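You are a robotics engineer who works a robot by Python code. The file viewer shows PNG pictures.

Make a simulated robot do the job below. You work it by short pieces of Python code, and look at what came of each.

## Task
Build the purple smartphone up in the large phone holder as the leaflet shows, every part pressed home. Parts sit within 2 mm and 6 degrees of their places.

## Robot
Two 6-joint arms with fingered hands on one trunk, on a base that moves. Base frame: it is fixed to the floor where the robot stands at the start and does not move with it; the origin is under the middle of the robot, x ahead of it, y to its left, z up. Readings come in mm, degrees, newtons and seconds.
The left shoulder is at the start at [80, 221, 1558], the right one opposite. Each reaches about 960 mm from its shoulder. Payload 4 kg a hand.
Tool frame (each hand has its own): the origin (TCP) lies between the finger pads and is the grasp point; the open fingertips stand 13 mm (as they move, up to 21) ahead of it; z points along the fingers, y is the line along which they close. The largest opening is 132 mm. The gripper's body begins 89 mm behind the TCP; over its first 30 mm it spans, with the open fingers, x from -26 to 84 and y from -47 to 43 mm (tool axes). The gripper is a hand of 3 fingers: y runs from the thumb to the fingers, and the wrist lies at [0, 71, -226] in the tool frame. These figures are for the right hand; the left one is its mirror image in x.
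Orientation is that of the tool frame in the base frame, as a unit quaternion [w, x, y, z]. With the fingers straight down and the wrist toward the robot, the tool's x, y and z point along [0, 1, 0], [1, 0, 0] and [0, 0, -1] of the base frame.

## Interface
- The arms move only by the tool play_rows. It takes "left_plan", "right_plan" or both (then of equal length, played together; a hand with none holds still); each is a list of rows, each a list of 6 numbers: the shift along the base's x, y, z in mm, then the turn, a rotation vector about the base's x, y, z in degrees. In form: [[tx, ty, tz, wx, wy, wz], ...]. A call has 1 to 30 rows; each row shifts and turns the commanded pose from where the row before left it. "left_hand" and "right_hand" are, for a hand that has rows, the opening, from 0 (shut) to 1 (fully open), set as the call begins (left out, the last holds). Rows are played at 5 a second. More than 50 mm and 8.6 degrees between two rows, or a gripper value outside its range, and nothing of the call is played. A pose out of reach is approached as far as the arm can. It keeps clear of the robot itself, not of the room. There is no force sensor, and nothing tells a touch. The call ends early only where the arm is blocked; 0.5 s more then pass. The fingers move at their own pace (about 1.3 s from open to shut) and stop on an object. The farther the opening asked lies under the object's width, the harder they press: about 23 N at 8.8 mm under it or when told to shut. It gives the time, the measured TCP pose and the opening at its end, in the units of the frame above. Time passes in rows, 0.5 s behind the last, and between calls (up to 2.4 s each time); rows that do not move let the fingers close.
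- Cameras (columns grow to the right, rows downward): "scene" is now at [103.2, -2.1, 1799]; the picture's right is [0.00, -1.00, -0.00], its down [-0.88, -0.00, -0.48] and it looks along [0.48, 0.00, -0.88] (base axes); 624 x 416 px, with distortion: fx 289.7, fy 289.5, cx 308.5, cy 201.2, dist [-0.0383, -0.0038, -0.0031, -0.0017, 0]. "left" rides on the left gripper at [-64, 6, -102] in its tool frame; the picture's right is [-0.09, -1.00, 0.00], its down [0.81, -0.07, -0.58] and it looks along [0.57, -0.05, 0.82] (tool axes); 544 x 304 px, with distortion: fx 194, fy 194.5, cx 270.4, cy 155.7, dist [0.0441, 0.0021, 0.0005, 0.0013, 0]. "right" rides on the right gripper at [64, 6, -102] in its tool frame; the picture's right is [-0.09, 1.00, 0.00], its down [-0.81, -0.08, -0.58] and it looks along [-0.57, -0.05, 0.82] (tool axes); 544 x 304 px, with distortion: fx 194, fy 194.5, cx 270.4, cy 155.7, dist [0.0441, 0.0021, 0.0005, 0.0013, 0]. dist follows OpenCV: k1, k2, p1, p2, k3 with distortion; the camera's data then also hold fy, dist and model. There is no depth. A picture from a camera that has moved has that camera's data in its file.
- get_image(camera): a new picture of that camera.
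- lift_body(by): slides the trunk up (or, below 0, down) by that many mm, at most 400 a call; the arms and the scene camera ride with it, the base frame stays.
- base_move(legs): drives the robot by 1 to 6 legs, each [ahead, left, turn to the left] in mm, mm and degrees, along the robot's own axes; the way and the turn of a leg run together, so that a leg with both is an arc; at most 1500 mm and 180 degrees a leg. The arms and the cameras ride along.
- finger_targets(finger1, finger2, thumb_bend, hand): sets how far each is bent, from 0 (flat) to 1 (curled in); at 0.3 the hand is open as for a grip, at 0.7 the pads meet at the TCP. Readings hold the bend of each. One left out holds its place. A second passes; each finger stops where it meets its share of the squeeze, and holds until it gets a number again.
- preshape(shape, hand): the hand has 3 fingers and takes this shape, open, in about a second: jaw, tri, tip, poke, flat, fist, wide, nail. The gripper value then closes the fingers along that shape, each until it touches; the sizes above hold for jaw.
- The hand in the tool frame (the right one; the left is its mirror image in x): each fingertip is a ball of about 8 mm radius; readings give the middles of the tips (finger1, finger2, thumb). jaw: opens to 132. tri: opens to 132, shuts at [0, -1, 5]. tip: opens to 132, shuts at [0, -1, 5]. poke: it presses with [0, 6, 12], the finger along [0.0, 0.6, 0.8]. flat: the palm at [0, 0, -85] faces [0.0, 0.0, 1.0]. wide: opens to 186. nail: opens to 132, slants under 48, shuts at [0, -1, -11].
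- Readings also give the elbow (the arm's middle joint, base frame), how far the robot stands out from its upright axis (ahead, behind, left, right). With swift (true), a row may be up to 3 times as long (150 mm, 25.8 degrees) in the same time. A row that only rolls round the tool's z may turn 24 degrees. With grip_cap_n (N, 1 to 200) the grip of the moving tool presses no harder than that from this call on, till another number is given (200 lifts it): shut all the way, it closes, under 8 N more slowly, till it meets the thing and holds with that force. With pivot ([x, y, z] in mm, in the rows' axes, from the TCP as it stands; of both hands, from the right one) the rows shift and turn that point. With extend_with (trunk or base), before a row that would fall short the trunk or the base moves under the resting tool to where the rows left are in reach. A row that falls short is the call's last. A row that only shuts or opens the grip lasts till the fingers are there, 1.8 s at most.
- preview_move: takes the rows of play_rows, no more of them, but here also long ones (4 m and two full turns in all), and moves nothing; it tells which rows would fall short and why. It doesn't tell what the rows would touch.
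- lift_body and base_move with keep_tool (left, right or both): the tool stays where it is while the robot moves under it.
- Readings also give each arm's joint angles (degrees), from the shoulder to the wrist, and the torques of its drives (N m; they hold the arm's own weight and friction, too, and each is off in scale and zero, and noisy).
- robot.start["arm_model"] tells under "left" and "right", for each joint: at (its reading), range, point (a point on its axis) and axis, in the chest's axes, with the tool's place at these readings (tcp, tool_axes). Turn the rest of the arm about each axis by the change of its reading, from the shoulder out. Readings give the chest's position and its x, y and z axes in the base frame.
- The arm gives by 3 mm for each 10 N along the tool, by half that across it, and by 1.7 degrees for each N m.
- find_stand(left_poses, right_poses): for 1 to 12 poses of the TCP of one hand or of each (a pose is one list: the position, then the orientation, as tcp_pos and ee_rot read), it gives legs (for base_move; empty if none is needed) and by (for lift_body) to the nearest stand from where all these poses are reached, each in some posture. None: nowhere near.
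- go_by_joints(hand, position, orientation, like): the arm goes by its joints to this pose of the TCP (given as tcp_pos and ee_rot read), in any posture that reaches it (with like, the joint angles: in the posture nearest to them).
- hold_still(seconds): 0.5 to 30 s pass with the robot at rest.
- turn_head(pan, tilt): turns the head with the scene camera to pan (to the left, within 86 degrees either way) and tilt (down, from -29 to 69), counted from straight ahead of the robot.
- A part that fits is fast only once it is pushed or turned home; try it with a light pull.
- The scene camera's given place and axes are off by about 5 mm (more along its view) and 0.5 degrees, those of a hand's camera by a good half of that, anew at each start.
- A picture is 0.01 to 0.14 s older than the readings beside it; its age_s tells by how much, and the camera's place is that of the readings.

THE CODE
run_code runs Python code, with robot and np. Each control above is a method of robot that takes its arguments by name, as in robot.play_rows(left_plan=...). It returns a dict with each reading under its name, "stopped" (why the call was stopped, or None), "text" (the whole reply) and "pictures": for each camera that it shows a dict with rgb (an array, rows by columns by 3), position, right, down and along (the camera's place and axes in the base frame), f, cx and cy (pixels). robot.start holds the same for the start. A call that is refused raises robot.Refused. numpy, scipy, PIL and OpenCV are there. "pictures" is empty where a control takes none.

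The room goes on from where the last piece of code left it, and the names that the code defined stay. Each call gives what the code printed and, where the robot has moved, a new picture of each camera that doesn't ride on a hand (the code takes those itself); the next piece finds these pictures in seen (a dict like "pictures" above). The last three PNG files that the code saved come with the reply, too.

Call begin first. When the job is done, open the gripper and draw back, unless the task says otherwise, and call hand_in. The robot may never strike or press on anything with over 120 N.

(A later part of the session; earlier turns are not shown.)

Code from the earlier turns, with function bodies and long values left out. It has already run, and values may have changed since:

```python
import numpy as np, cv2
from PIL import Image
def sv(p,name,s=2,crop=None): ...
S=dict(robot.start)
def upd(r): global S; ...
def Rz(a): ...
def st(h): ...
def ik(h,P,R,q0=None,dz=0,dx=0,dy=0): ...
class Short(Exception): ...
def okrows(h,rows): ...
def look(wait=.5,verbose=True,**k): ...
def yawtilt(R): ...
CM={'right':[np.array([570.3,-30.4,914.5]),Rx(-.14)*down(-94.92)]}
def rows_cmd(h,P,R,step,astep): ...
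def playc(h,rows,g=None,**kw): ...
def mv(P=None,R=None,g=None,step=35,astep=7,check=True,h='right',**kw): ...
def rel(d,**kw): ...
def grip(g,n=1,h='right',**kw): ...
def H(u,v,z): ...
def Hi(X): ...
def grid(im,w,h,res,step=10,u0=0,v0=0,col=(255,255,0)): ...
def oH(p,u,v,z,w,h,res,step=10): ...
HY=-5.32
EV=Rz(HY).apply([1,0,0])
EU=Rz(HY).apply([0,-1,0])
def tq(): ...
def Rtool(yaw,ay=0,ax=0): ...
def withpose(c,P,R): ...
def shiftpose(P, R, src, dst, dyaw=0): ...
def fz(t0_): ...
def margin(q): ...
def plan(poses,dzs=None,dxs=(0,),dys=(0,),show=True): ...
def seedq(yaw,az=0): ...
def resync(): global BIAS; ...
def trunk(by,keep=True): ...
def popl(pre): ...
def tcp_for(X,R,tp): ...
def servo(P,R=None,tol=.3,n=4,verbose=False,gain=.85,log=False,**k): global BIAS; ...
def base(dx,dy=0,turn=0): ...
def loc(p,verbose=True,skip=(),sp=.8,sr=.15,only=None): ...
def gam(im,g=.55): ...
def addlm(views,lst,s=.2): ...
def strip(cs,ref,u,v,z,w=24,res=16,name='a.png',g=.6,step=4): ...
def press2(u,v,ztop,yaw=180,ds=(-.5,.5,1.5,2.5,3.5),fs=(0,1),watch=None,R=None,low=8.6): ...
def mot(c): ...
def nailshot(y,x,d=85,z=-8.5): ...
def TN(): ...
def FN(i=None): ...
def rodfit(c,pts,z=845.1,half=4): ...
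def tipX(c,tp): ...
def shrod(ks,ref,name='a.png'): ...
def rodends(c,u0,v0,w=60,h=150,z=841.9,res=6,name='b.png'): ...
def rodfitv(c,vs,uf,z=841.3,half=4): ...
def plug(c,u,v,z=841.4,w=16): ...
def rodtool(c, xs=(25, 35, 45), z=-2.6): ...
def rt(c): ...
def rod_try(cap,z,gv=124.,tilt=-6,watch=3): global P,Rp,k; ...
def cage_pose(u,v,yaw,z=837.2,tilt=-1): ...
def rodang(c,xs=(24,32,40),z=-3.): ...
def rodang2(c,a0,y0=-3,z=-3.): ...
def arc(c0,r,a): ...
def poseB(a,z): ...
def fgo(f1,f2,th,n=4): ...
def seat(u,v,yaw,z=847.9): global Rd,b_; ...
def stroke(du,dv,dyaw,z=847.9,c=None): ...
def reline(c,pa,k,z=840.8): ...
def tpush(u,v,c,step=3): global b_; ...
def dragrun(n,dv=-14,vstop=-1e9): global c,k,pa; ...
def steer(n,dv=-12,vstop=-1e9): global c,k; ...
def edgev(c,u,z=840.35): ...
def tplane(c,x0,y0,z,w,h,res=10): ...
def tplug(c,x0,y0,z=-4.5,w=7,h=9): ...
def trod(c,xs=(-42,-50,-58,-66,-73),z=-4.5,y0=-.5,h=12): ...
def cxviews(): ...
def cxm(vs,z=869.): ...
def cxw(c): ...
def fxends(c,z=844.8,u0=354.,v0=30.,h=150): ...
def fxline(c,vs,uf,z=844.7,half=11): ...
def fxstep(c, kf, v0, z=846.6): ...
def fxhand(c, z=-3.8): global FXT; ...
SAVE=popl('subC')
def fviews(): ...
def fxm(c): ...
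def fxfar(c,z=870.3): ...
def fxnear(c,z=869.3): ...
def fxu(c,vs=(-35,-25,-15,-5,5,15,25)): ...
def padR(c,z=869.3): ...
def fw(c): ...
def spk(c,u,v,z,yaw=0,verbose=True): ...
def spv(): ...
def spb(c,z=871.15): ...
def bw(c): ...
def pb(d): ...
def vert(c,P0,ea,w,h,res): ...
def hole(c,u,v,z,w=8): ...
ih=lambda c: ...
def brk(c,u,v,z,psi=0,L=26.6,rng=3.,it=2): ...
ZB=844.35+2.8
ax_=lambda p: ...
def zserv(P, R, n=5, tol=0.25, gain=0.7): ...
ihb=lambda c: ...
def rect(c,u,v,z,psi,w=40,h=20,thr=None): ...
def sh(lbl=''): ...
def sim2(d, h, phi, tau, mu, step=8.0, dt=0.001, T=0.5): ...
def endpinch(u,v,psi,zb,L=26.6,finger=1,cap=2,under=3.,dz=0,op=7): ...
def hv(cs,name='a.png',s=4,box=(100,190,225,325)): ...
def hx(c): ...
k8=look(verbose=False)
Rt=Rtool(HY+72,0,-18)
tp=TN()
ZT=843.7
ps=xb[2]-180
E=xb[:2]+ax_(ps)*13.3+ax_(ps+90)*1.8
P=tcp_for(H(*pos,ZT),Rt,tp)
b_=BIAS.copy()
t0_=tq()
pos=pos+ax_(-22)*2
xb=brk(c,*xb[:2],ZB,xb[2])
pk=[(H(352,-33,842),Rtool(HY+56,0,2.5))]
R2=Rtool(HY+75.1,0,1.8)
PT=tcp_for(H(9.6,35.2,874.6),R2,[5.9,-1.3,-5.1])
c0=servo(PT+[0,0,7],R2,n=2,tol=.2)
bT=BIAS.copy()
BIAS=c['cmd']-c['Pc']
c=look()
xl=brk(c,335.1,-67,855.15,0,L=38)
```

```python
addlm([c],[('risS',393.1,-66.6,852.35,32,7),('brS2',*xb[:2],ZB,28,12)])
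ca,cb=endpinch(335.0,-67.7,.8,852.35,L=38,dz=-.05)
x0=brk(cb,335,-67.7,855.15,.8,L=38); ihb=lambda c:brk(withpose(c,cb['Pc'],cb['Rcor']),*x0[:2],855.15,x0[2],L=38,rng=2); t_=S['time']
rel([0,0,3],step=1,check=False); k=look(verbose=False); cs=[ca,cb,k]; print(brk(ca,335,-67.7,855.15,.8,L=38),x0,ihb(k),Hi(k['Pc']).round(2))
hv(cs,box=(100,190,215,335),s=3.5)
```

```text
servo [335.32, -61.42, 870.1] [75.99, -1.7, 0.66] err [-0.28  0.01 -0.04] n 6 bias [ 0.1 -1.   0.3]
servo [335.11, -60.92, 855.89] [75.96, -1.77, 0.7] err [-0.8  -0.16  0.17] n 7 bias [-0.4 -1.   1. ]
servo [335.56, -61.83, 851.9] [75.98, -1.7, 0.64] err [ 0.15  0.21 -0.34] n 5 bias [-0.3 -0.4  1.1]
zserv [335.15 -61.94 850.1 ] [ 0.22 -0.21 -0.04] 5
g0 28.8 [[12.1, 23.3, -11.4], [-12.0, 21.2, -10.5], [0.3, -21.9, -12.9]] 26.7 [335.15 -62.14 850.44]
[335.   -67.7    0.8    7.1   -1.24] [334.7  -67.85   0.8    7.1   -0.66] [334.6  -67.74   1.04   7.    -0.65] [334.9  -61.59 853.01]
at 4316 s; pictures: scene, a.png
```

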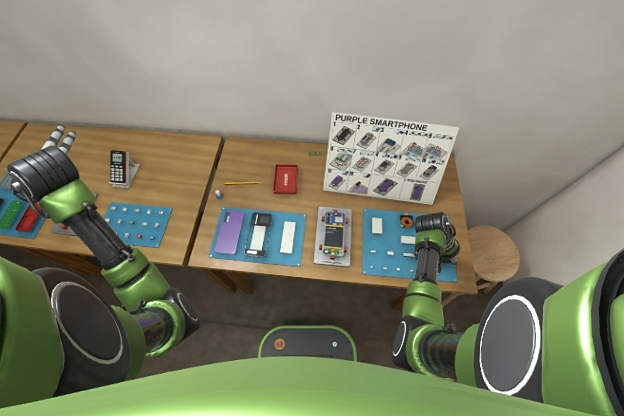

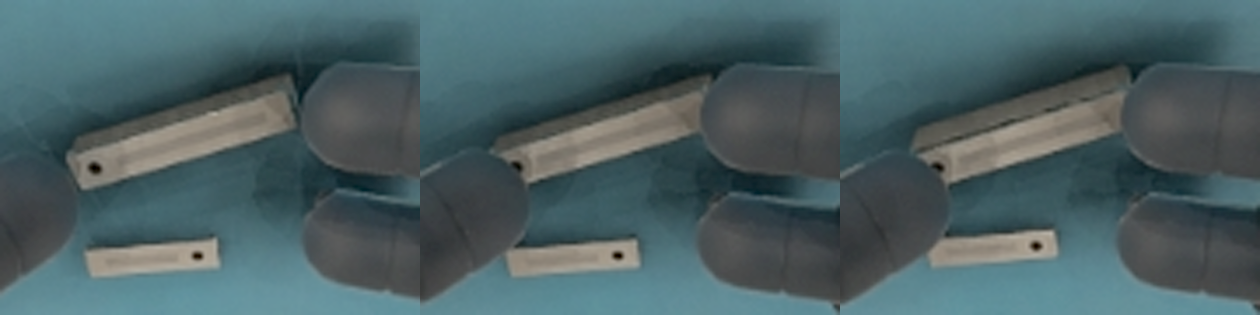

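```python
def slow(P,R=None,v=5.,va=1.5):
    P0,R0_=CM['right'][0].copy(),CM['right'][1]; D=np.array(P,float)-P0; w=np.zeros(3) if R is None else np.degrees((R*R0_.inv()).as_rotvec())
    n=max(np.linalg.norm(D)/v,np.linalg.norm(w)/va,1); N=int(np.ceil(n))+2
    for i0 in range(0,N,26):
        m=min(26,N-i0); s=np.ones(m+2); s[[0,-1]]=.35; s[[1,-2]]=np.minimum(s[[1,-2]],.7) if m>1 else s[[1,-2]]; s*=m/N/s.sum()
        playc('right',[[float(x) for x in np.r_[D,w]*a] for a in s])
def held(c,f,x0,tol=.7):
    a=f(c); ok=np.hypot(*(a[:2]-x0[:2]))<tol and abs(a[2]-x0[2])<2 and abs(a[3]-x0[3])<.7; print('in hand',a,ok,round(S['time']-t_,1)); return ok
xh=ihb(k); PT,R2=shiftpose(cb['Pc'],cb['Rcor'],H(334.75,xh[1],0),H(9.6,35.0,0),-xh[2]); PT[2]=869.6; print(Hi(PT),yawtilt(R2)-[HY,0,0]); cs=[]
slow(np.r_[CM['right'][0][:2],857],v=2); 
for W in (H(230,-30,857),H(112,10,877),np.r_[PT[:2],877]+bT):
    slow(W,R2); c=look(verbose=False,sp=3,wait=0); cs.append(c)
    if not held(c,ihb,xh): break
else:
    BIAS=c['cmd']-c['Pc']; slow(PT+BIAS+[0,0,2.5],R2,v=2); k5=servo(PT+[0,0,2.5],R2,n=2,tol=.25); slow(PT+BIAS+[0,0,.2],v=1); k6=zserv(PT,R2); held(k6,ihb,xh); cs.append(k6)
    ZH=855.15+k6['Pc'][2]-cb['Pc'][2]; print(ZH,brk(k6,9.6,35,ZH,0,L=38,rng=2)); strip([k6],None,9.6,35,ZH,w=56,res=12,name='b.png',g=.8)
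hv(cs,box=(100,190,215,335),s=2.6)
```

```text
[ 10.10107828  40.59363658 869.6       ] [74.90417983 -1.73093859  0.76221215]
in hand [334.6  -67.95   0.8    7.4   -0.68] True 8.8
in hand [334.5  -67.98   0.95   7.3   -0.67] True 16.0
in hand [334.5  -67.99   0.91   7.25  -0.64] True 21.7
servo [10.73, 40.06, 872.13] [75.02, -1.77, 0.82] err [ 0.59  0.58 -0.03] n 9 bias [-1.6  1.4  1.8]
zserv [ 10.22  40.41 869.59] [0.2  0.1  0.01] 9
in hand [334.6  -67.82   0.92   7.2   -0.67] True 30.0
874.29335185092 [ 9.6  34.75  0.    7.2  -0.67]
at 4345 s; pictures: scene, b.png, a.png
```

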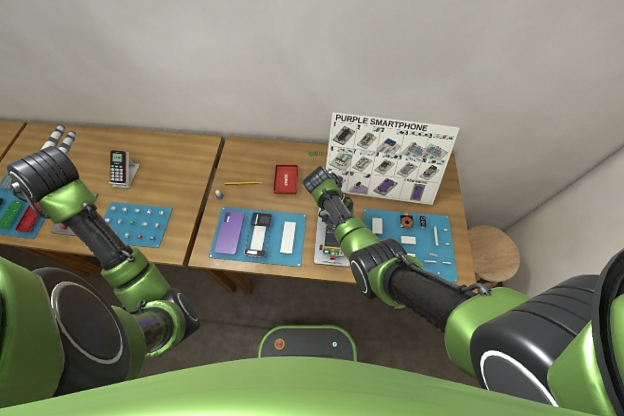

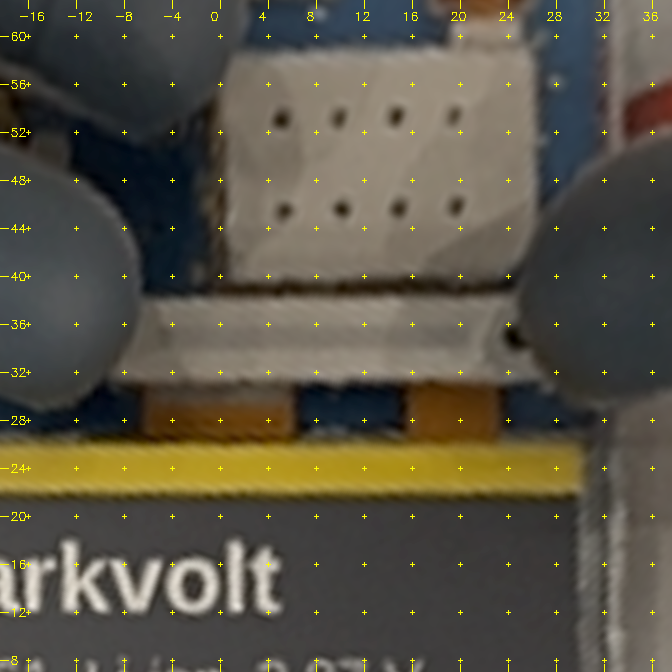

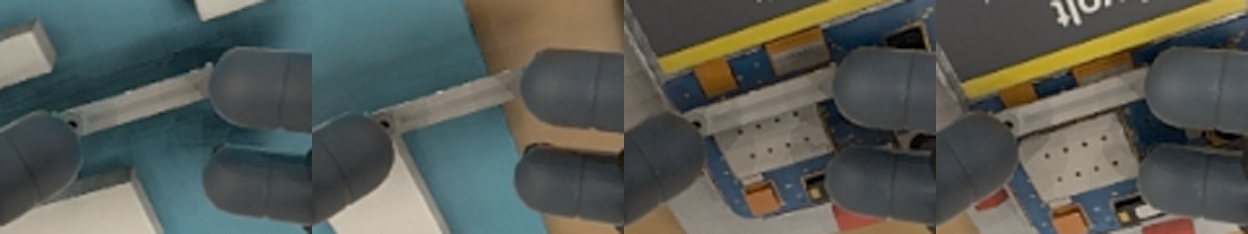

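```python
grip(32/132,4,grip_cap_n=2); k7=look(verbose=False,wait=.5); rel([0,0,8],step=3,check=False); grip(50/132,4,grip_cap_n=200); k8=look(verbose=False)
def brk2(c,u,v,z,L):
    h_=hole(c,u+L/2-4.1,v,z); return brk(c,u,v,z,0,L=L,rng=2,it=1),(h_-[L/2-4.1,0]).round(2)
print(brk2(k8,9.6,35,870.85,38)); strip([k8],None,9.6,35,870.85,w=56,res=14,name='b.png',g=.8)
```

```text
(array([ 9.7 , 34.9 ,  0.16,  7.  , -1.23]), array([ 9.73, 34.87]))
at 4349 s; pictures: scene, b.png
```

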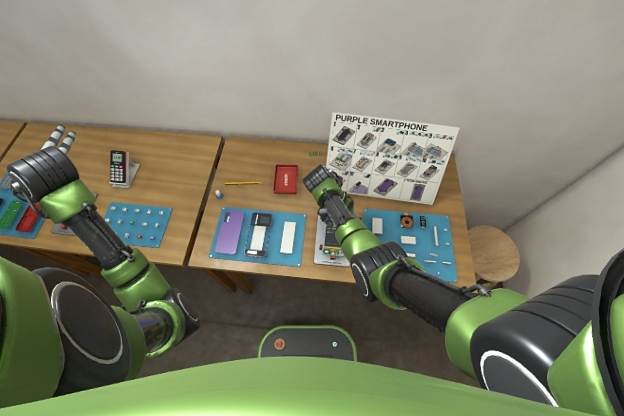

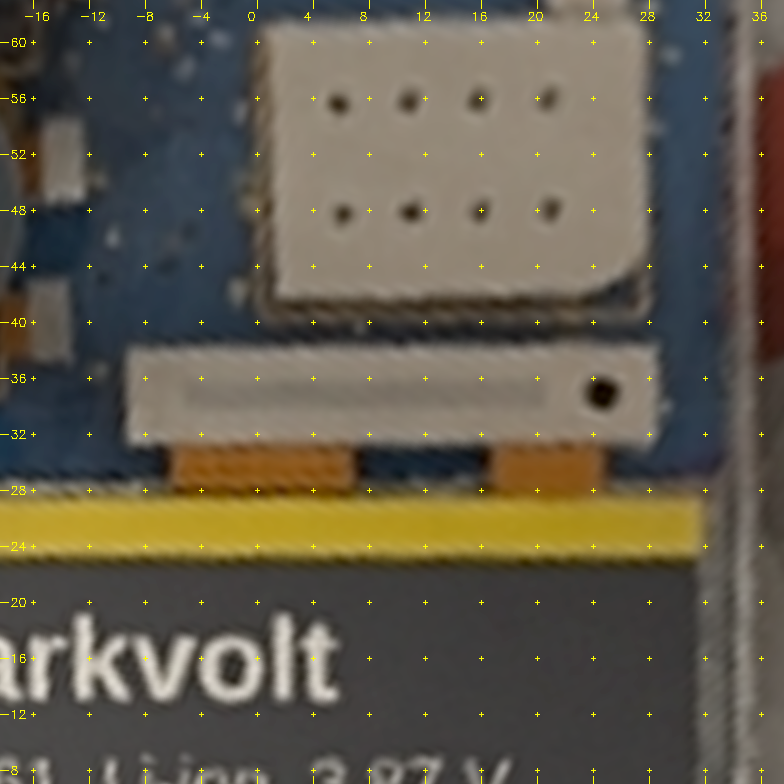

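```python
def presshand(u,v,z=900,yaw=179):
    mv(np.r_[CM['right'][0][:2],z],step=12); grip(80/132,4,grip_cap_n=200); upd(robot.preshape(shape='jaw',hand='right')); mv(H(u,v,z),HY+yaw,step=20)
    try: fgo(.52,0,.2)
    except Short as e: print(e)
    c=look(verbose=False,sp=3); globals()['BIAS']=c['cmd']-c['Pc']; return c
c=presshand(0,60); print(hole(c,24.6,34.9,870.85)-[14.9,0])
o=press2(9.7,34.9+5,870.85,yaw=179,fs=(0,),ds=(-.4,.4,1.1,1.8,2.5),watch=lambda c:(hole(c,24.6,34.9,870.85)-[14.9,0]).round(2))
c=look(verbose=False); print(hole(o[0],24.6,34.9,870.85)-[14.9,0],hole(c,24.6,34.9,870.85)-[14.9,0])
strip([o[0],o[-1],c],None,14,35,870.85,w=36,res=11,name='b.png',g=.8)
```

```text
fingers [0.52, 0.0, 0.2] [[12.2, 38.4, 5.1], [-12.2, 103.7, -12.8], [0.0, -85.3, -1.2]]
[ 9.82 35.13]
servo [-1.65, 78.42, 892.06] [179.0, 0.11, 0.23] err [ 0.08 -0.03  0.49] n 14 bias [-2.8  1.   2.1]
servo [-1.78, 78.3, 886.57] [178.99, 0.09, 0.16] err [ 0.19 -0.17 -0.02] n 11 bias [-2.4  0.9  2.1]
 d -0.4 [ 0.06 -0.29  1.36] 9 F 1.5 [[12.2, 38.4, 5.1]] [ 9.79 35.12]
 d 0.4 [ 0.26 -0.3   0.83] 9 F 1.1 [[12.2, 38.4, 5.1]] [ 9.84 35.11]
 d 1.1 [-0.27 -0.49 -0.35] 10 F 1.6 [[12.2, 38.4, 5.1]] [ 9.78 35.01]
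 d 1.8 [ 0.18 -0.45 -0.9 ] 9 F -0.1 [[12.2, 38.4, 5.1]] [ 9.9  34.36]
 d 2.5 [ 0.19 -0.38 -1.48] 9 F 1.0 [[12.2, 38.4, 5.1]] [ 9.85 33.79]
[ 9.79 35.11] [ 9.91 33.77]
at 4369 s; pictures: scene, b.png
```

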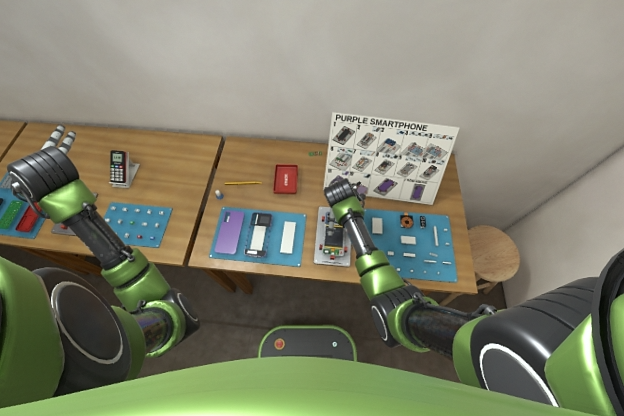

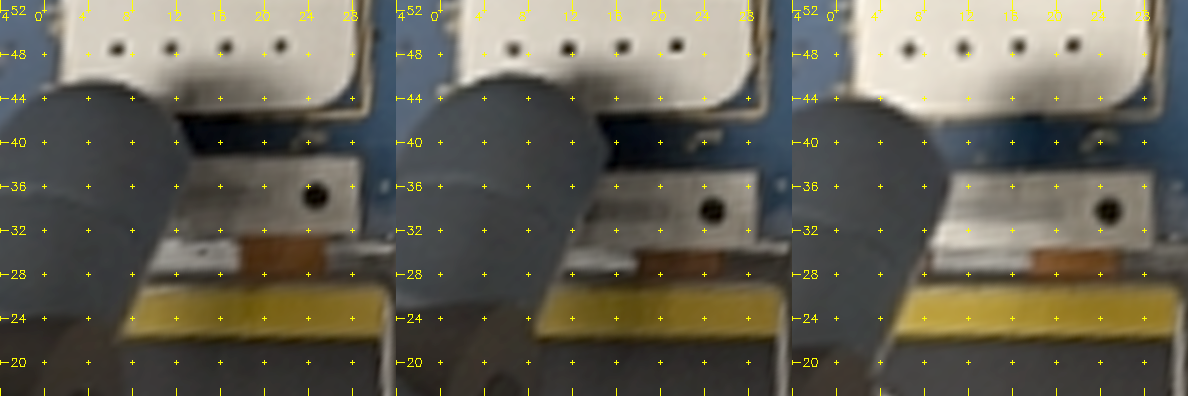

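```python
o=press2(9.9,34.0,870.85,yaw=179,fs=(0,),ds=(0,.8,1.5,2.2,2.9),watch=lambda c:(hole(c,24.6,34.4,870.85)-[14.9,0]).round(2))
c=look(verbose=False); print(hole(o[0],24.6,34.4,870.85)-[14.9,0],hole(c,24.6,34.4,870.85)-[14.9,0])
strip([o[0],o[-1],c],None,14,35,870.85,w=36,res=11,name='b.png',g=.8)
```

```text
servo [-1.16, 72.28, 892.66] [178.98, 0.17, 0.09] err [ 0.35  0.24 -0.11] n 15 bias [-2.6  0.8  1.9]
servo [-0.77, 72.13, 886.74] [178.99, 0.05, 0.17] err [ 0.53  0.61 -0.19] n 13 bias [-2.3  0.7  1.6]
 d 0.0 [-0.36  0.46  0.27] 11 F -0.7 [[12.2, 38.4, 5.1]] [ 9.83 33.7 ]
 d 0.8 [-0.08  0.36 -0.4 ] 11 F 0.9 [[11.5, 37.0, 5.2]] [10.12 34.18]
 d 1.5 [-0.48  0.41 -0.19] 11 F 3.2 [[12.3, 37.9, 5.3]] [10.21 34.32]
 d 2.2 [-0.45  0.85  0.23] 11 F 5.5 [[11.3, 37.7, 6.0]] [10.24 34.39]
 d 2.9 [-0.42  0.21 -1.7 ] 11 F 3.9 [[12.0, 37.1, 3.9]] [10.25 34.34]
[ 9.96 33.71] [10.21 34.49]
at 4381 s; pictures: scene, b.png
```

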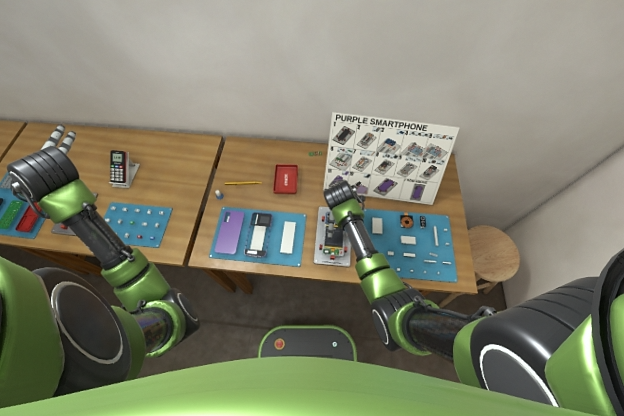

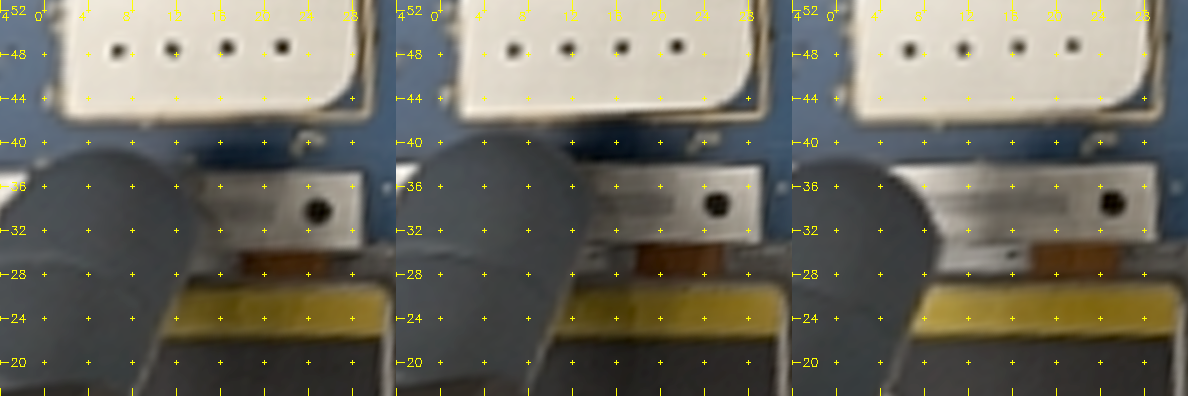

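```python
o=press2(9.9,39.1,870.85,yaw=179,fs=(0,),ds=(.4,1.1,1.8),watch=lambda c:(hole(c,24.6,34.4,870.85)-[14.9,0]).round(2))
c=look(verbose=False); print(hole(o[0],24.6,34.4,870.85)-[14.9,0],hole(c,24.6,34.4,870.85)-[14.9,0])
```

```text
servo [-1.16, 76.93, 892.51] [178.97, -0.02, -0.09] err [0.2  0.26 0.14] n 15 bias [-2.7  0.9  2. ]
servo [-1.61, 77.41, 886.53] [178.99, 0.3, 0.02] err [-0.32 -0.15  0.12] n 11 bias [-2.4  0.2  2.1]
 d 0.4 [-0.24  0.23  0.46] 10 F -0.5 [[12.2, 37.8, 5.2]] [10.24 34.47]
 d 1.1 [-0.14  0.41  0.1 ] 11 F 0.2 [[12.2, 37.8, 5.2]] [10.27 34.52]
 d 1.8 [ 0.16  0.25 -1.  ] 11 F 0.0 [[12.2, 37.8, 5.2]] [10.34 34.46]
[10.28 34.43] [10.25 34.46]
at 4389 s; pictures: scene
```

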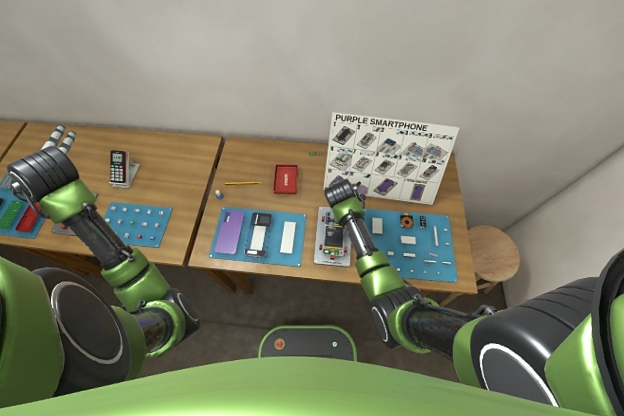

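```python
o=press2(9.9,38.6,870.85,yaw=179,fs=(0,),ds=(.8,1.5,2.1,2.6),watch=lambda c:(hole(c,24.6,34.4,870.85)-[14.9,0]).round(2))
c=look(verbose=False); print(hole(o[0],24.6,34.4,870.85)-[14.9,0],hole(c,24.6,34.4,870.85)-[14.9,0])
strip([o[1],o[-1],c],None,14,35,870.85,w=36,res=11,name='b.png',g=.8)
```

```text
servo [-1.67, 76.08, 893.14] [179.0, -0.19, 0.09] err [ 0.5  -0.28 -0.49] n 16 bias [-2.6  0.1  1.6]
servo [-0.98, 76.42, 886.63] [178.96, 0.1, -0.25] err [0.23 0.44 0.02] n 13 bias [-2.7  1.   2.1]
 d 0.8 [-0.33 -0.29  0.1 ] 11 F -0.2 [[12.2, 37.8, 5.2]] [10.23 34.44]
 d 1.5 [-0.08 -0.26 -0.27] 10 F -0.1 [[12.2, 37.8, 5.2]] [10.28 34.47]
 d 2.1 [-0.19 -0.14  0.47] 11 F 4.7 [[12.7, 38.9, 5.5]] [10.23 34.5 ]
 d 2.6 [-0.16 -0.12 -0.45] 12 F 2.7 [[12.7, 38.9, 5.5]] [10.3 34.5]
[10.25 34.32] [10.26 34.47]
at 4401 s; pictures: scene, b.png
```

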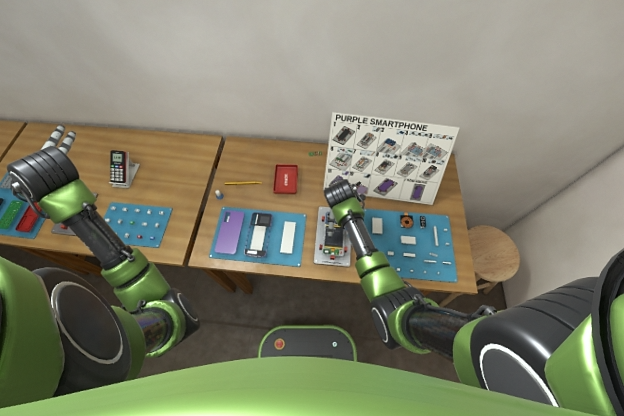

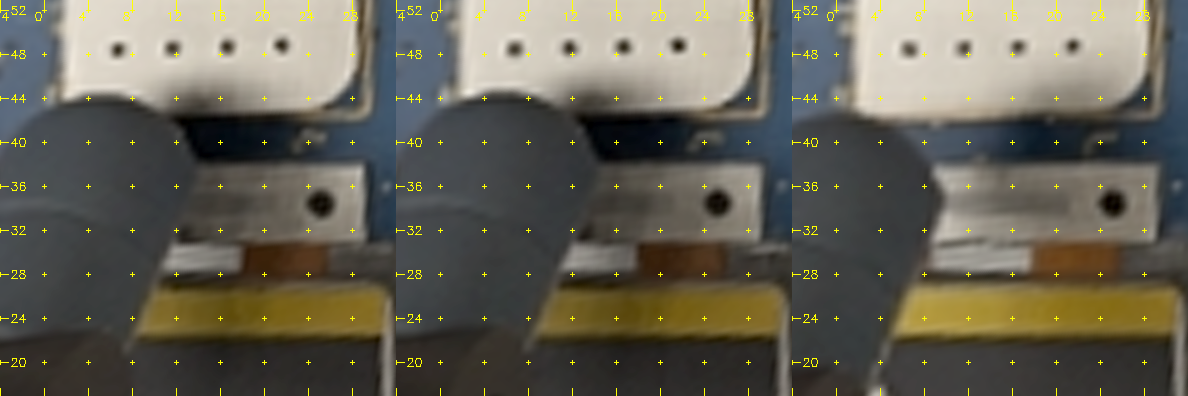

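```python
rel([0,0,8],step=8)
for dy in (0,60,120):
  for dz in (28,0):
    q=seedq(58); out=[]
    for y in np.arange(58,-125,-12):
        q,e=ik('right',H(350,-30,856),Rtool(HY+y,0,2.5),q,dz,0,dy); out.append(round(float(margin(q))) if e<1 else -99)
    print(dy,dz,out,q.round(0))
```

```text
0 28 [37, 33, 28, 23, 19, 16, 15, 14, 15, 16, 18, 22, 27, 32, 36, 40] [ 44.   9.   0.  62.  43. -81.  73.]
0 0 [37, 28, 20, 14, 9, 5, 3, 3, 3, 5, 8, 13, 19, 26, 35, 45] [ 44.   7.   0.  70.  42. -85.  77.]
60 28 [30, 24, 18, 11, 3, -99, -99, -99, -99, -99, -99, -1, 9, 16, 23, 28] [ 50.  18.   0.  50.  42. -82.  66.]
60 0 [39, 34, 29, 22, 18, 15, 12, 9, 9, 11, 14, 17, 21, 27, 33, 37] [ 50.  15.   0.  59.  41. -86.  71.]
120 28 [18, 9, -8, -99, -99, -99, -99, -99, -99, -99, -99, -99, -99, -99, -99, 7] [ 54.  31.   0.  29.  41. -78.  58.]
120 0 [29, 23, 16, 7, -99, -99, -99, -99, -99, -99, -99, -99, -99, 4, 14, 22] [ 54.  25.   0.  44.  41. -85.  64.]
at 4401 s; pictures: scene
```

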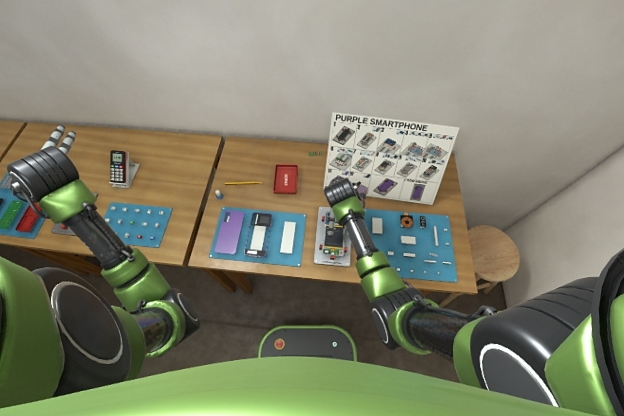

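```python
q=seedq(58)
for y in np.arange(58,-111,-12): q,e=ik('right',H(350,-30,856),Rtool(HY+y,0,2.5),q,28,0,0)
out=[]
for s in np.linspace(0,1,8):
    q,e=ik('right',H(350-346*s,-30-40*s,856+16*s),Rtool(HY-110,0,2.5),q,28,0,0); out.append(round(float(margin(q))) if e<1 else -99)
print(out,q.round(0))
mv(H(60,40,905),Rtool(HY+150),step=20); trunk(26); grip(80/132,4,grip_cap_n=200); upd(robot.preshape(shape='nail',hand='right')); grip(26/132,5)
mv(H(200,0,900),Rtool(HY+90),step=25); mv(H(352,-34,875),Rtool(HY+58,0,2.5),step=25); c=look(sp=3); BIAS=c['cmd']-c['Pc']; xb=brk(c,*xb[:2],ZB,xb[2]); print(xb)
addlm([c],[('risL',335.1,-66.6,852.35,44,7)]); SAVE.update(popl('brS2'))
ca,cb=endpinch(*xb[:2],xb[2]-180,844.35)
x0=brk(cb,*xb[:2],ZB,xb[2]); ihb=lambda c:brk(withpose(c,cb['Pc'],cb['Rcor']),*x0[:2],ZB,x0[2],rng=2); t_=S['time']
rel([0,0,3],step=1,check=False); k=look(verbose=False); cs=[ca,cb,k]; print(brk(ca,*xb[:2],ZB,xb[2]),x0,ihb(k),Hi(k['Pc']).round(2)); hv(cs)
```

```text
[36, 44, 48, 54, 60, 62, 63, 63] [-10.  -8.   0.  85.  41. -56. 108.]
trunk 1557.8 -> 1580.6 read-cmd [ 3.1 -1.6 -0.9]
loc {'rBR': 0.15, 'ris3': 0.2, 'ris4': 0.2, 'risS': 0.34} {'matRR': (12, 0.04), 'matRB': (2, 0.01), 'matRT': (5, -0.04)} d [ 1.21  0.09 -0.24  0.   -0.02 -0.09] sig [0.2  0.18 0.12 0.08 0.08 0.08]
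[351.4  -39.74 167.79   7.1   -1.24]
servo [353.75, -34.68, 861.72] [57.77, -1.92, 1.5] err [0.52 0.07 0.28] n 6 bias [-3.8  0.7  1.9]
servo [353.14, -35.0, 847.62] [57.76, -1.84, 1.54] err [ 0.78 -0.57  0.38] n 7 bias [-3.6  0.8  1.9]
servo [353.81, -33.89, 843.44] [57.76, -1.81, 1.51] err [-0.26  0.21  0.06] n 7 bias [-3.7  0.9  2. ]
zserv [354.07 -34.2  841.84] [0.07 0.44 0.16] 7
g0 16.9 [[12.5, 18.5, -11.0], [-11.7, 13.5, -11.0], [-0.2, -17.1, -12.0]] 16.4 [354.02 -34.38 841.62]
[351.5  -39.76 167.79   7.1   -1.17] [351.44 -40.02 168.36   7.1   -1.24] [351.43 -40.09 168.2    7.25  -1.13] [353.68 -34.59 844.22]
at 4431 s; pictures: scene, a.png
```

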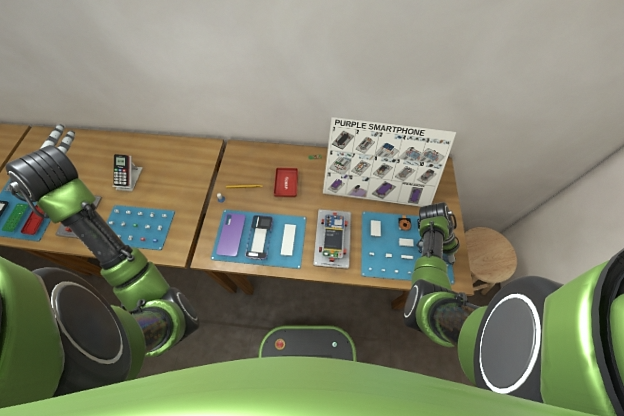

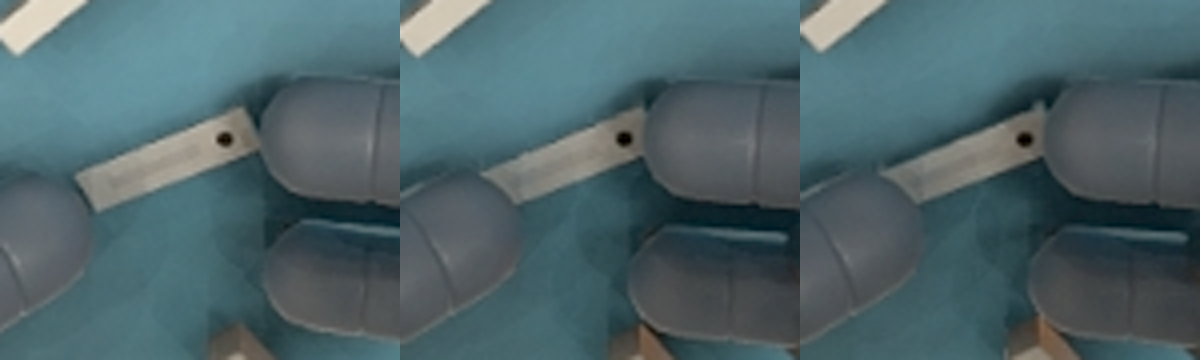

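```python
xh=ihb(k); slow(np.r_[CM['right'][0][:2],856.5],v=2); cs=[]
for a in (-56,-56,-xh[2]+112):
    Rn=Rz(a)*CM['right'][1]; ok,t=okrows('right',rows_cmd('right',CM['right'][0],Rn,30,8))
    if not ok: print(t); break
    slow(CM['right'][0],Rn,va=2.); c=look(verbose=False,sp=3,wait=0); cs.append(c); print(Hi(c['Pc']).round(1),c['nfid'],(yawtilt(c['Rcor'])-[HY,0,0]).round(1))
    if not held(c,ihb,xh): break
st('right'); hv(cs); sv(c,'b.png',2)
```

```text
[354.4 -34.2 854.5] 3 [1.7 0.1 2.6]
in hand [351.53 -40.06 167.79   7.1   -1.23] True 11.7
[354.  -34.3 854.5] 6 [-54.4   1.9   1.6]
in hand [351.54 -40.02 168.21   7.1   -1.24] True 19.4
[354.  -34.5 854.7] 4 [-110.3    2.5   -0.8]
in hand [351.38 -40.31 166.93   7.3   -1.11] True 27.3
right t 4456.3 [ 552.  -384.7  854.3] rv [   2.3    2.1 -115.5] gap 16.4 J [44.4, 10.9, 0.0, 61.2, 39.8, -89.1, 64.7] chestz 1580.1
at 4456 s; pictures: scene, a.png, b.png
```

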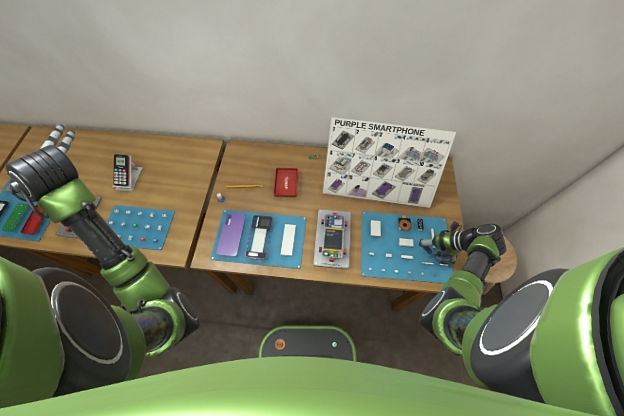

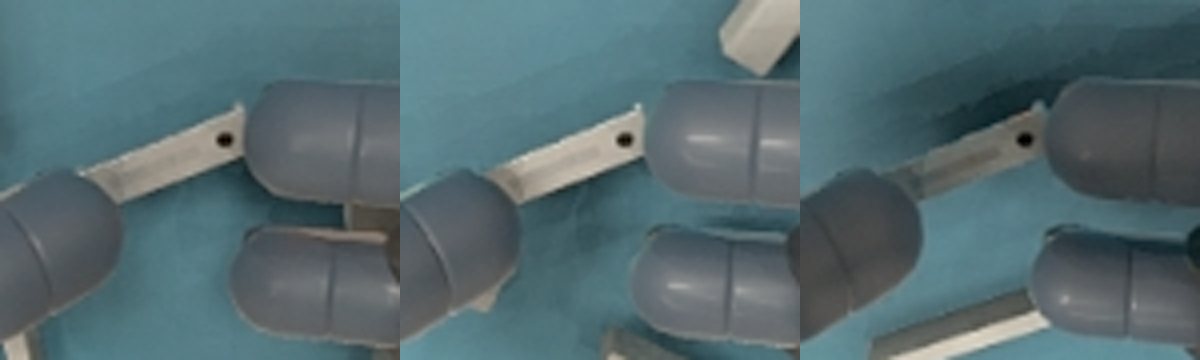

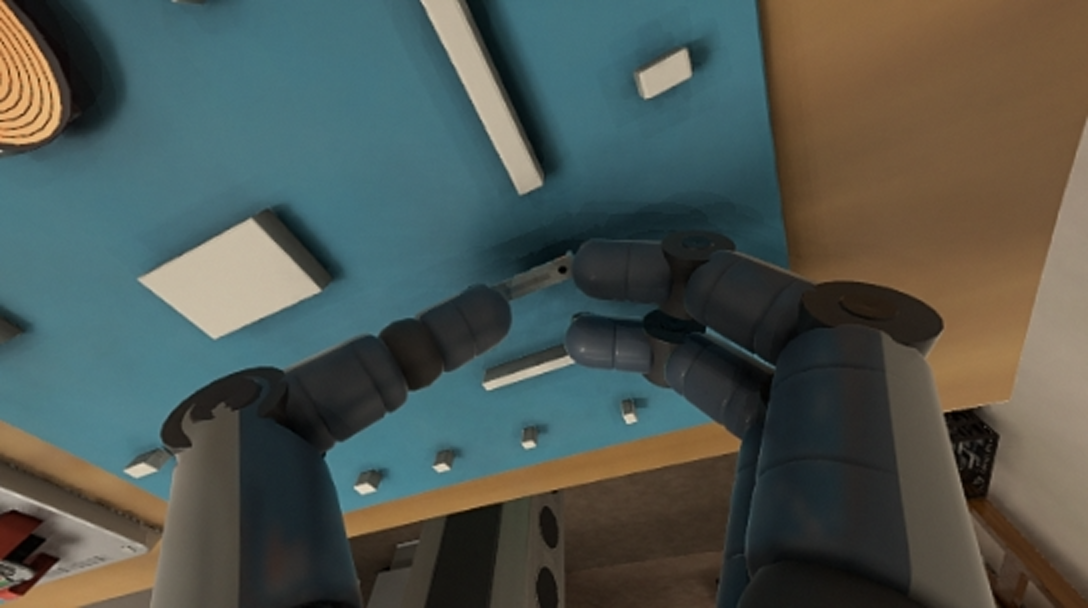

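```python
xh=np.array([351.48,-40.05,168.15,7.15,-1.2]); PT,R2=shiftpose(cb['Pc'],cb['Rcor'],H(*xh[:2],0),H(5.5,-64.3,0),-xh[2]); PT[2]=869.0; print(Hi(PT),yawtilt(R2)-[HY,0,0]); cs=[]; BIAS=c['cmd']-c['Pc']; print(BIAS)
for W in (H(230,-45,857),H(105,-60,877),np.r_[PT[:2],877]):
    slow(W+BIAS,R2); c=look(verbose=False,sp=3,wait=0); cs.append(c); print(Hi(c['Pc']).round(1),c['nfid'])
    if not held(c,ihb,xh): break
else:
    BIAS=c['cmd']-c['Pc']; slow(PT+BIAS+[0,0,2.5],R2,v=2); k5=servo(PT+[0,0,2.5],R2,n=2,tol=.25,verbose=True); slow(PT+BIAS+[0,0,.2],v=1); k6=zserv(PT,R2); held(k6,ihb,xh); cs.append(k6)
    ZH=ZB+k6['Pc'][2]-cb['Pc'][2]; print(ZH,brk(k6,5.5,-64.3,ZH,0,rng=2)); strip([k6],None,5.5,-64.3,869,w=56,res=12,name='b.png',g=.8)
hv(cs,s=3)
```

```text
[  4.18297718 -70.36964139 869.        ] [-110.3787175     2.10680885   -1.10586392]
[-3.16480589  1.0087751   1.76914037]
[229.6 -46.6 857.3] 2
in hand [351.36 -40.4  166.52   7.05  -1.08] True 34.2
[104.3 -60.6 876.7] 6
in hand [349.32 -40.42 189.92   6.3   -0.13] False 41.1
at 4470 s; pictures: scene, a.png
```

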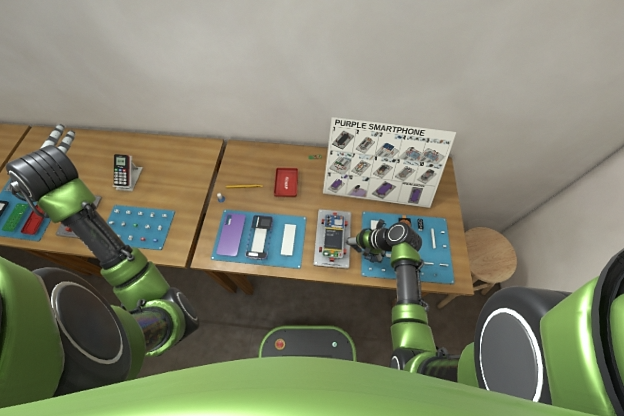

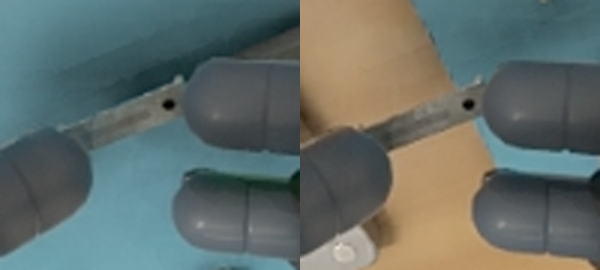

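```python
hp=xh[:2]+ax_(xh[2])*9.2; ih=lambda c:hole(withpose(c,cb['Pc'],cb['Rcor']),*hp,ZB,w=6); print(hp,ih(k),[ih(c) for c in cs])
slow(np.r_[PT[:2],877]+BIAS,R2); c=look(verbose=False,sp=3,wait=0); print(Hi(c['Pc']).round(1),c['nfid'],ih(c)); cs=[c]
if np.hypot(*(ih(c)-hp))<.5:
    BIAS=c['cmd']-c['Pc']; slow(PT+BIAS+[0,0,2.5],R2,v=2); k5=servo(PT+[0,0,2.5],R2,n=2,tol=.25); slow(PT+BIAS+[0,0,.2],v=1); k6=zserv(PT,R2); print(ih(k6),loc(k6)['nfid']); cs.append(k6)
    ZH=ZB+k6['Pc'][2]-cb['Pc'][2]; print(ZH,hole(k6,14.7,-64.3,ZH,w=6)-[9.2,0],yawtilt(k6['Rcor'])-[HY,0,0]); strip([k6],None,5.5,-64.3,869,w=56,res=12,name='b.png',g=.8)
hv(cs,s=4)
```

```text
[342.47606525 -38.16077819] [342.43 -37.97] [array([342.39, -37.99]), array([342.44, -37.98])]
[  2.1 -70.3 877.1] 11 [342.49 -38.  ]
servo [4.05, -70.52, 871.39] [-110.05, 1.93, -1.28] err [ 0.14 -0.15  0.11] n 11 bias [-3.2 -1.1  1.8]
zserv [  4.12 -70.46 868.96] [ 0.08 -0.07  0.04] 10
loc {'rBL': 0.48, 'btb': 0.6, 'btd': 0.03, 'btf': 0.21} {'frisL': (7, -0.11), 'frisR': (9, -0.17), 'plateL': (6, 0.0), 'plateB': (6, 0.3), 'matRB': (2, 0.03), 'matLB': (1, -0.08), 'sBLL': (3, -0.16), 'sBLB': (2, 0.03), 'sBRR': (3, -0.03), 'sBRB': (2, 0.03), 'sBL': (2, -0.07), 'sBB': (2, 0.02)} d [ 0.01 -0.39  0.07 -0.28  0.14  0.07] sig [0.06 0.05 0.09 0.04 0.07 0.05]
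[342.5  -38.01] 10
874.4933095876105 [  5.39 -64.52] [-110.04281556    1.93301181   -1.27759982]
at 4483 s; pictures: scene, b.png, a.png
```

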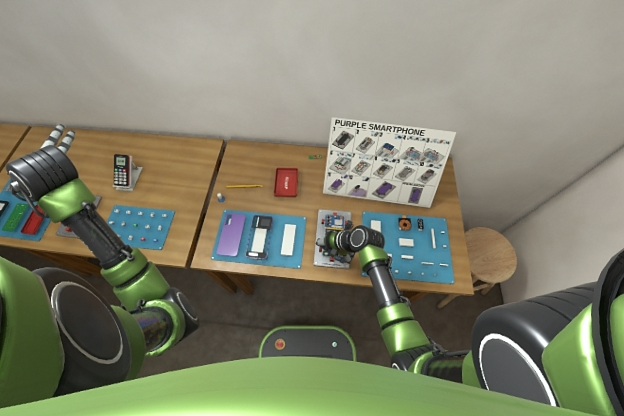

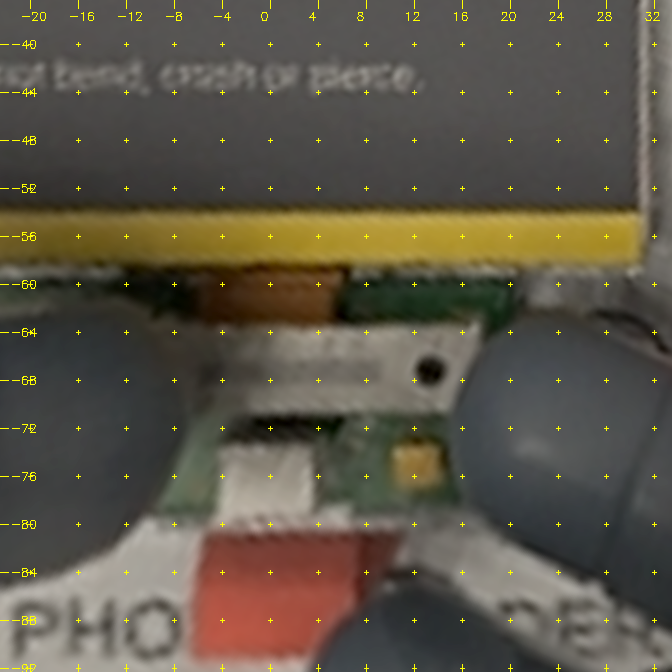

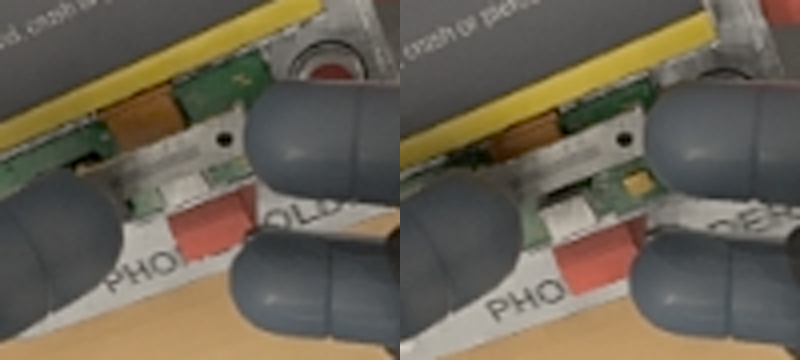

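```python
k6=zserv(PT+EV*.25+EU*.1,R2,tol=.2)
grip(21/132,4,grip_cap_n=2); k7=look(verbose=False,wait=.5); rel([0,0,8],step=3,check=False); grip(44/132,4,grip_cap_n=200); k8=look(verbose=False)
print(brk2(k8,5.4,-64.4,870.7,26.6)); strip([k8],None,5.5,-64,870.7,w=50,res=15,name='b.png',g=.8)
```

```text
zserv [  4.82 -69.66 869.  ] [-0.4   0.58  0.  ] 10
(array([  5.8 , -63.56,   2.1 ,   6.95,  -1.31]), array([  5.81, -63.23]))
at 4490 s; pictures: scene, b.png
```

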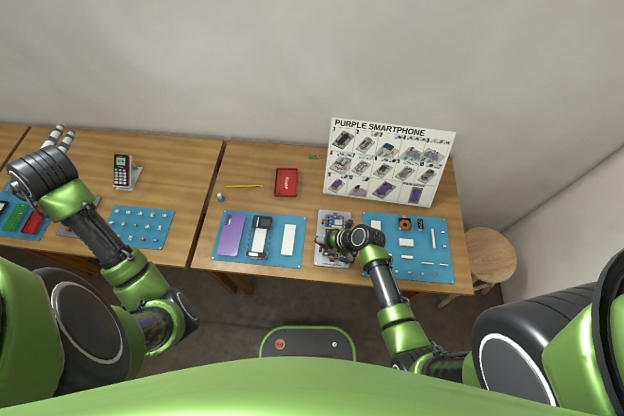

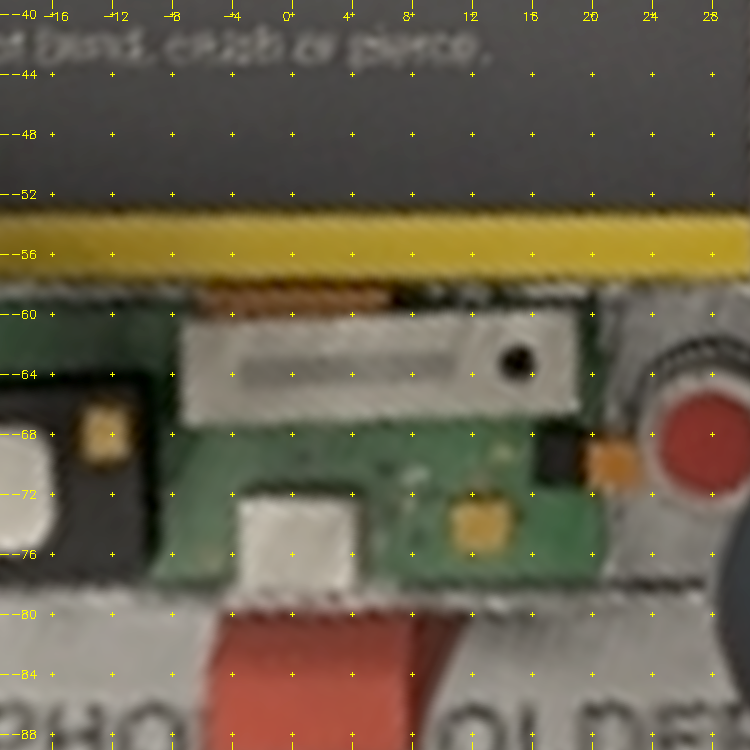

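```python
c=presshand(10,-30,yaw=-155); st('right'); wS=lambda c:(hole(c,15,-63.6,870.7,w=7)-[9.2,0]).round(2); print(wS(c),brk(c,5.8,-63.6,870.7,2,rng=2))
o=press2(5.0,-63.8,870.7,yaw=-155,fs=(0,),ds=(-.4,.4,1.1,1.8,2.4),watch=wS)
c=look(verbose=False); print(wS(o[0]),wS(c))
strip([o[0],o[-1],c],None,8,-64,870.7,w=36,res=11,name='b.png',g=.8)
```

```text
fingers [0.52, 0.0, 0.2] [[12.4, 37.3, 5.3], [-11.9, 102.7, -12.5], [-0.1, -84.9, -0.6]]
right t 4498.6 [591.2 -43.  897.2] rv [   0.     0.7 -158.5] gap 108.4 J [-16.5, -7.8, 0.0, 90.8, 5.2, -43.0, 172.7] chestz 1580.7
[  5.87 -63.26] [  5.9  -63.6    2.     7.    -1.36]
Traceback (most recent call last):
  File "code479", line 2, in <module>
    o=press2(5.0,-63.8,870.7,yaw=-155,fs=(0,),ds=(-.4,.4,1.1,1.8,2.4),watch=wS)
  File "code272", line 4, in press2
    R=down(HY+yaw) if R is None else R; P=tcp_for(H(u,v,ztop+low),R,tp); mv(P+BIAS+[0,0,8],R); servo(P+[0,0,8],R,n=1); mv(P+BIAS+[0,0,2],R,step=3,check=False); c=servo(P+[0,0,2],R,n=2); t0_=tq(); out=[c]; b=.5*(CM['right'][0]-c['Pc'])+.5*BIAS
                                                                         ~~^^^^^^^^^^^^^^^^^^
  File "code28", line 28, in mv
    if not ok: raise Short(t)
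               ^^^^^^^^^^^^^^
Short: right hand would fall short: row 1 (row 1: joint 6 at its end (1 is at the shoulder); short by 30.0 mm and 0.0 degrees; no clear posture reaches the last pose from here; it does with the base 100.0 mm ahead and 0.0 to the left; it does with the tool turned by [-6.0, -14.0, 0.0] degrees about the base axes; with extend_with the robot looks for a place from which the rows are in reach)
right fingertips at the last pose, as now bent (base frame): [[557.0, -36.0, 887.0], [487.0, -39.0, 905.0], [666.0, 20.0, 893.0]]
at 4499 s; pictures: scene
```

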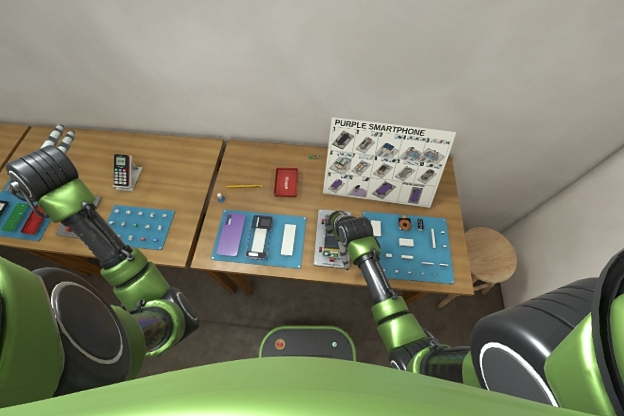

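```python
resync(); mv(CM['right'][0],HY-135,check=False); c=look(verbose=False,sp=3); BIAS=c['cmd']-c['Pc']; st('right')
o=press2(5.0,-63.8,870.7,yaw=-135,fs=(0,),ds=(-.4,.4,1.1,1.8,2.4),watch=lambda c:brk(c,5.8,-63.6,870.7,2,rng=2,it=1))
c=look(verbose=False); print(wS(o[0]),wS(c))
strip([o[0],o[-1],c],None,8,-64,870.7,w=36,res=11,name='b.png',g=.8)
```

```text
right t 4501.5 [591.8 -42.8 897.4] rv [   0.3   -0.3 -140.3] gap 108.4 J [-13.0, -7.0, 0.0, 90.0, 22.7, -48.1, 143.3] chestz 1580.7
servo [-29.84, -46.07, 893.38] [-134.82, -0.15, 0.37] err [ 0.16  0.   -0.78] n 15 bias [ 0.3  1.6 -0.5]
servo [-29.32, -46.11, 885.97] [-134.83, 0.21, 0.04] err [0.25 0.51 0.63] n 15 bias [0.6 0.6 0. ]
 d -0.4 [0.18 0.23 1.04] 14 F 0.4 [[12.4, 37.3, 5.3]] [  5.77 -62.83  -2.05   7.2   -1.16]
 d 0.4 [-0.22  0.58  0.76] 14 F -0.5 [[12.4, 37.3, 5.3]] [  5.8  -63.47   0.57   7.15  -1.14]
 d 1.1 [0.16 0.44 0.25] 14 F -0.4 [[12.4, 37.3, 5.3]] [  5.8  -63.56   1.4    7.05  -1.13]
 d 1.8 [-0.03  0.42 -0.29] 15 F 2.3 [[12.1, 37.5, 4.7]] [  5.69 -63.41   0.28   7.2   -1.13]
 d 2.4 [-0.41  0.35 -0.36] 14 F 2.5 [[12.1, 37.5, 4.7]] [  5.4  -63.55   0.28   7.3   -1.08]
[  5.71 -63.27] [  5.01 -64.09]
at 4511 s; pictures: scene, b.png
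```

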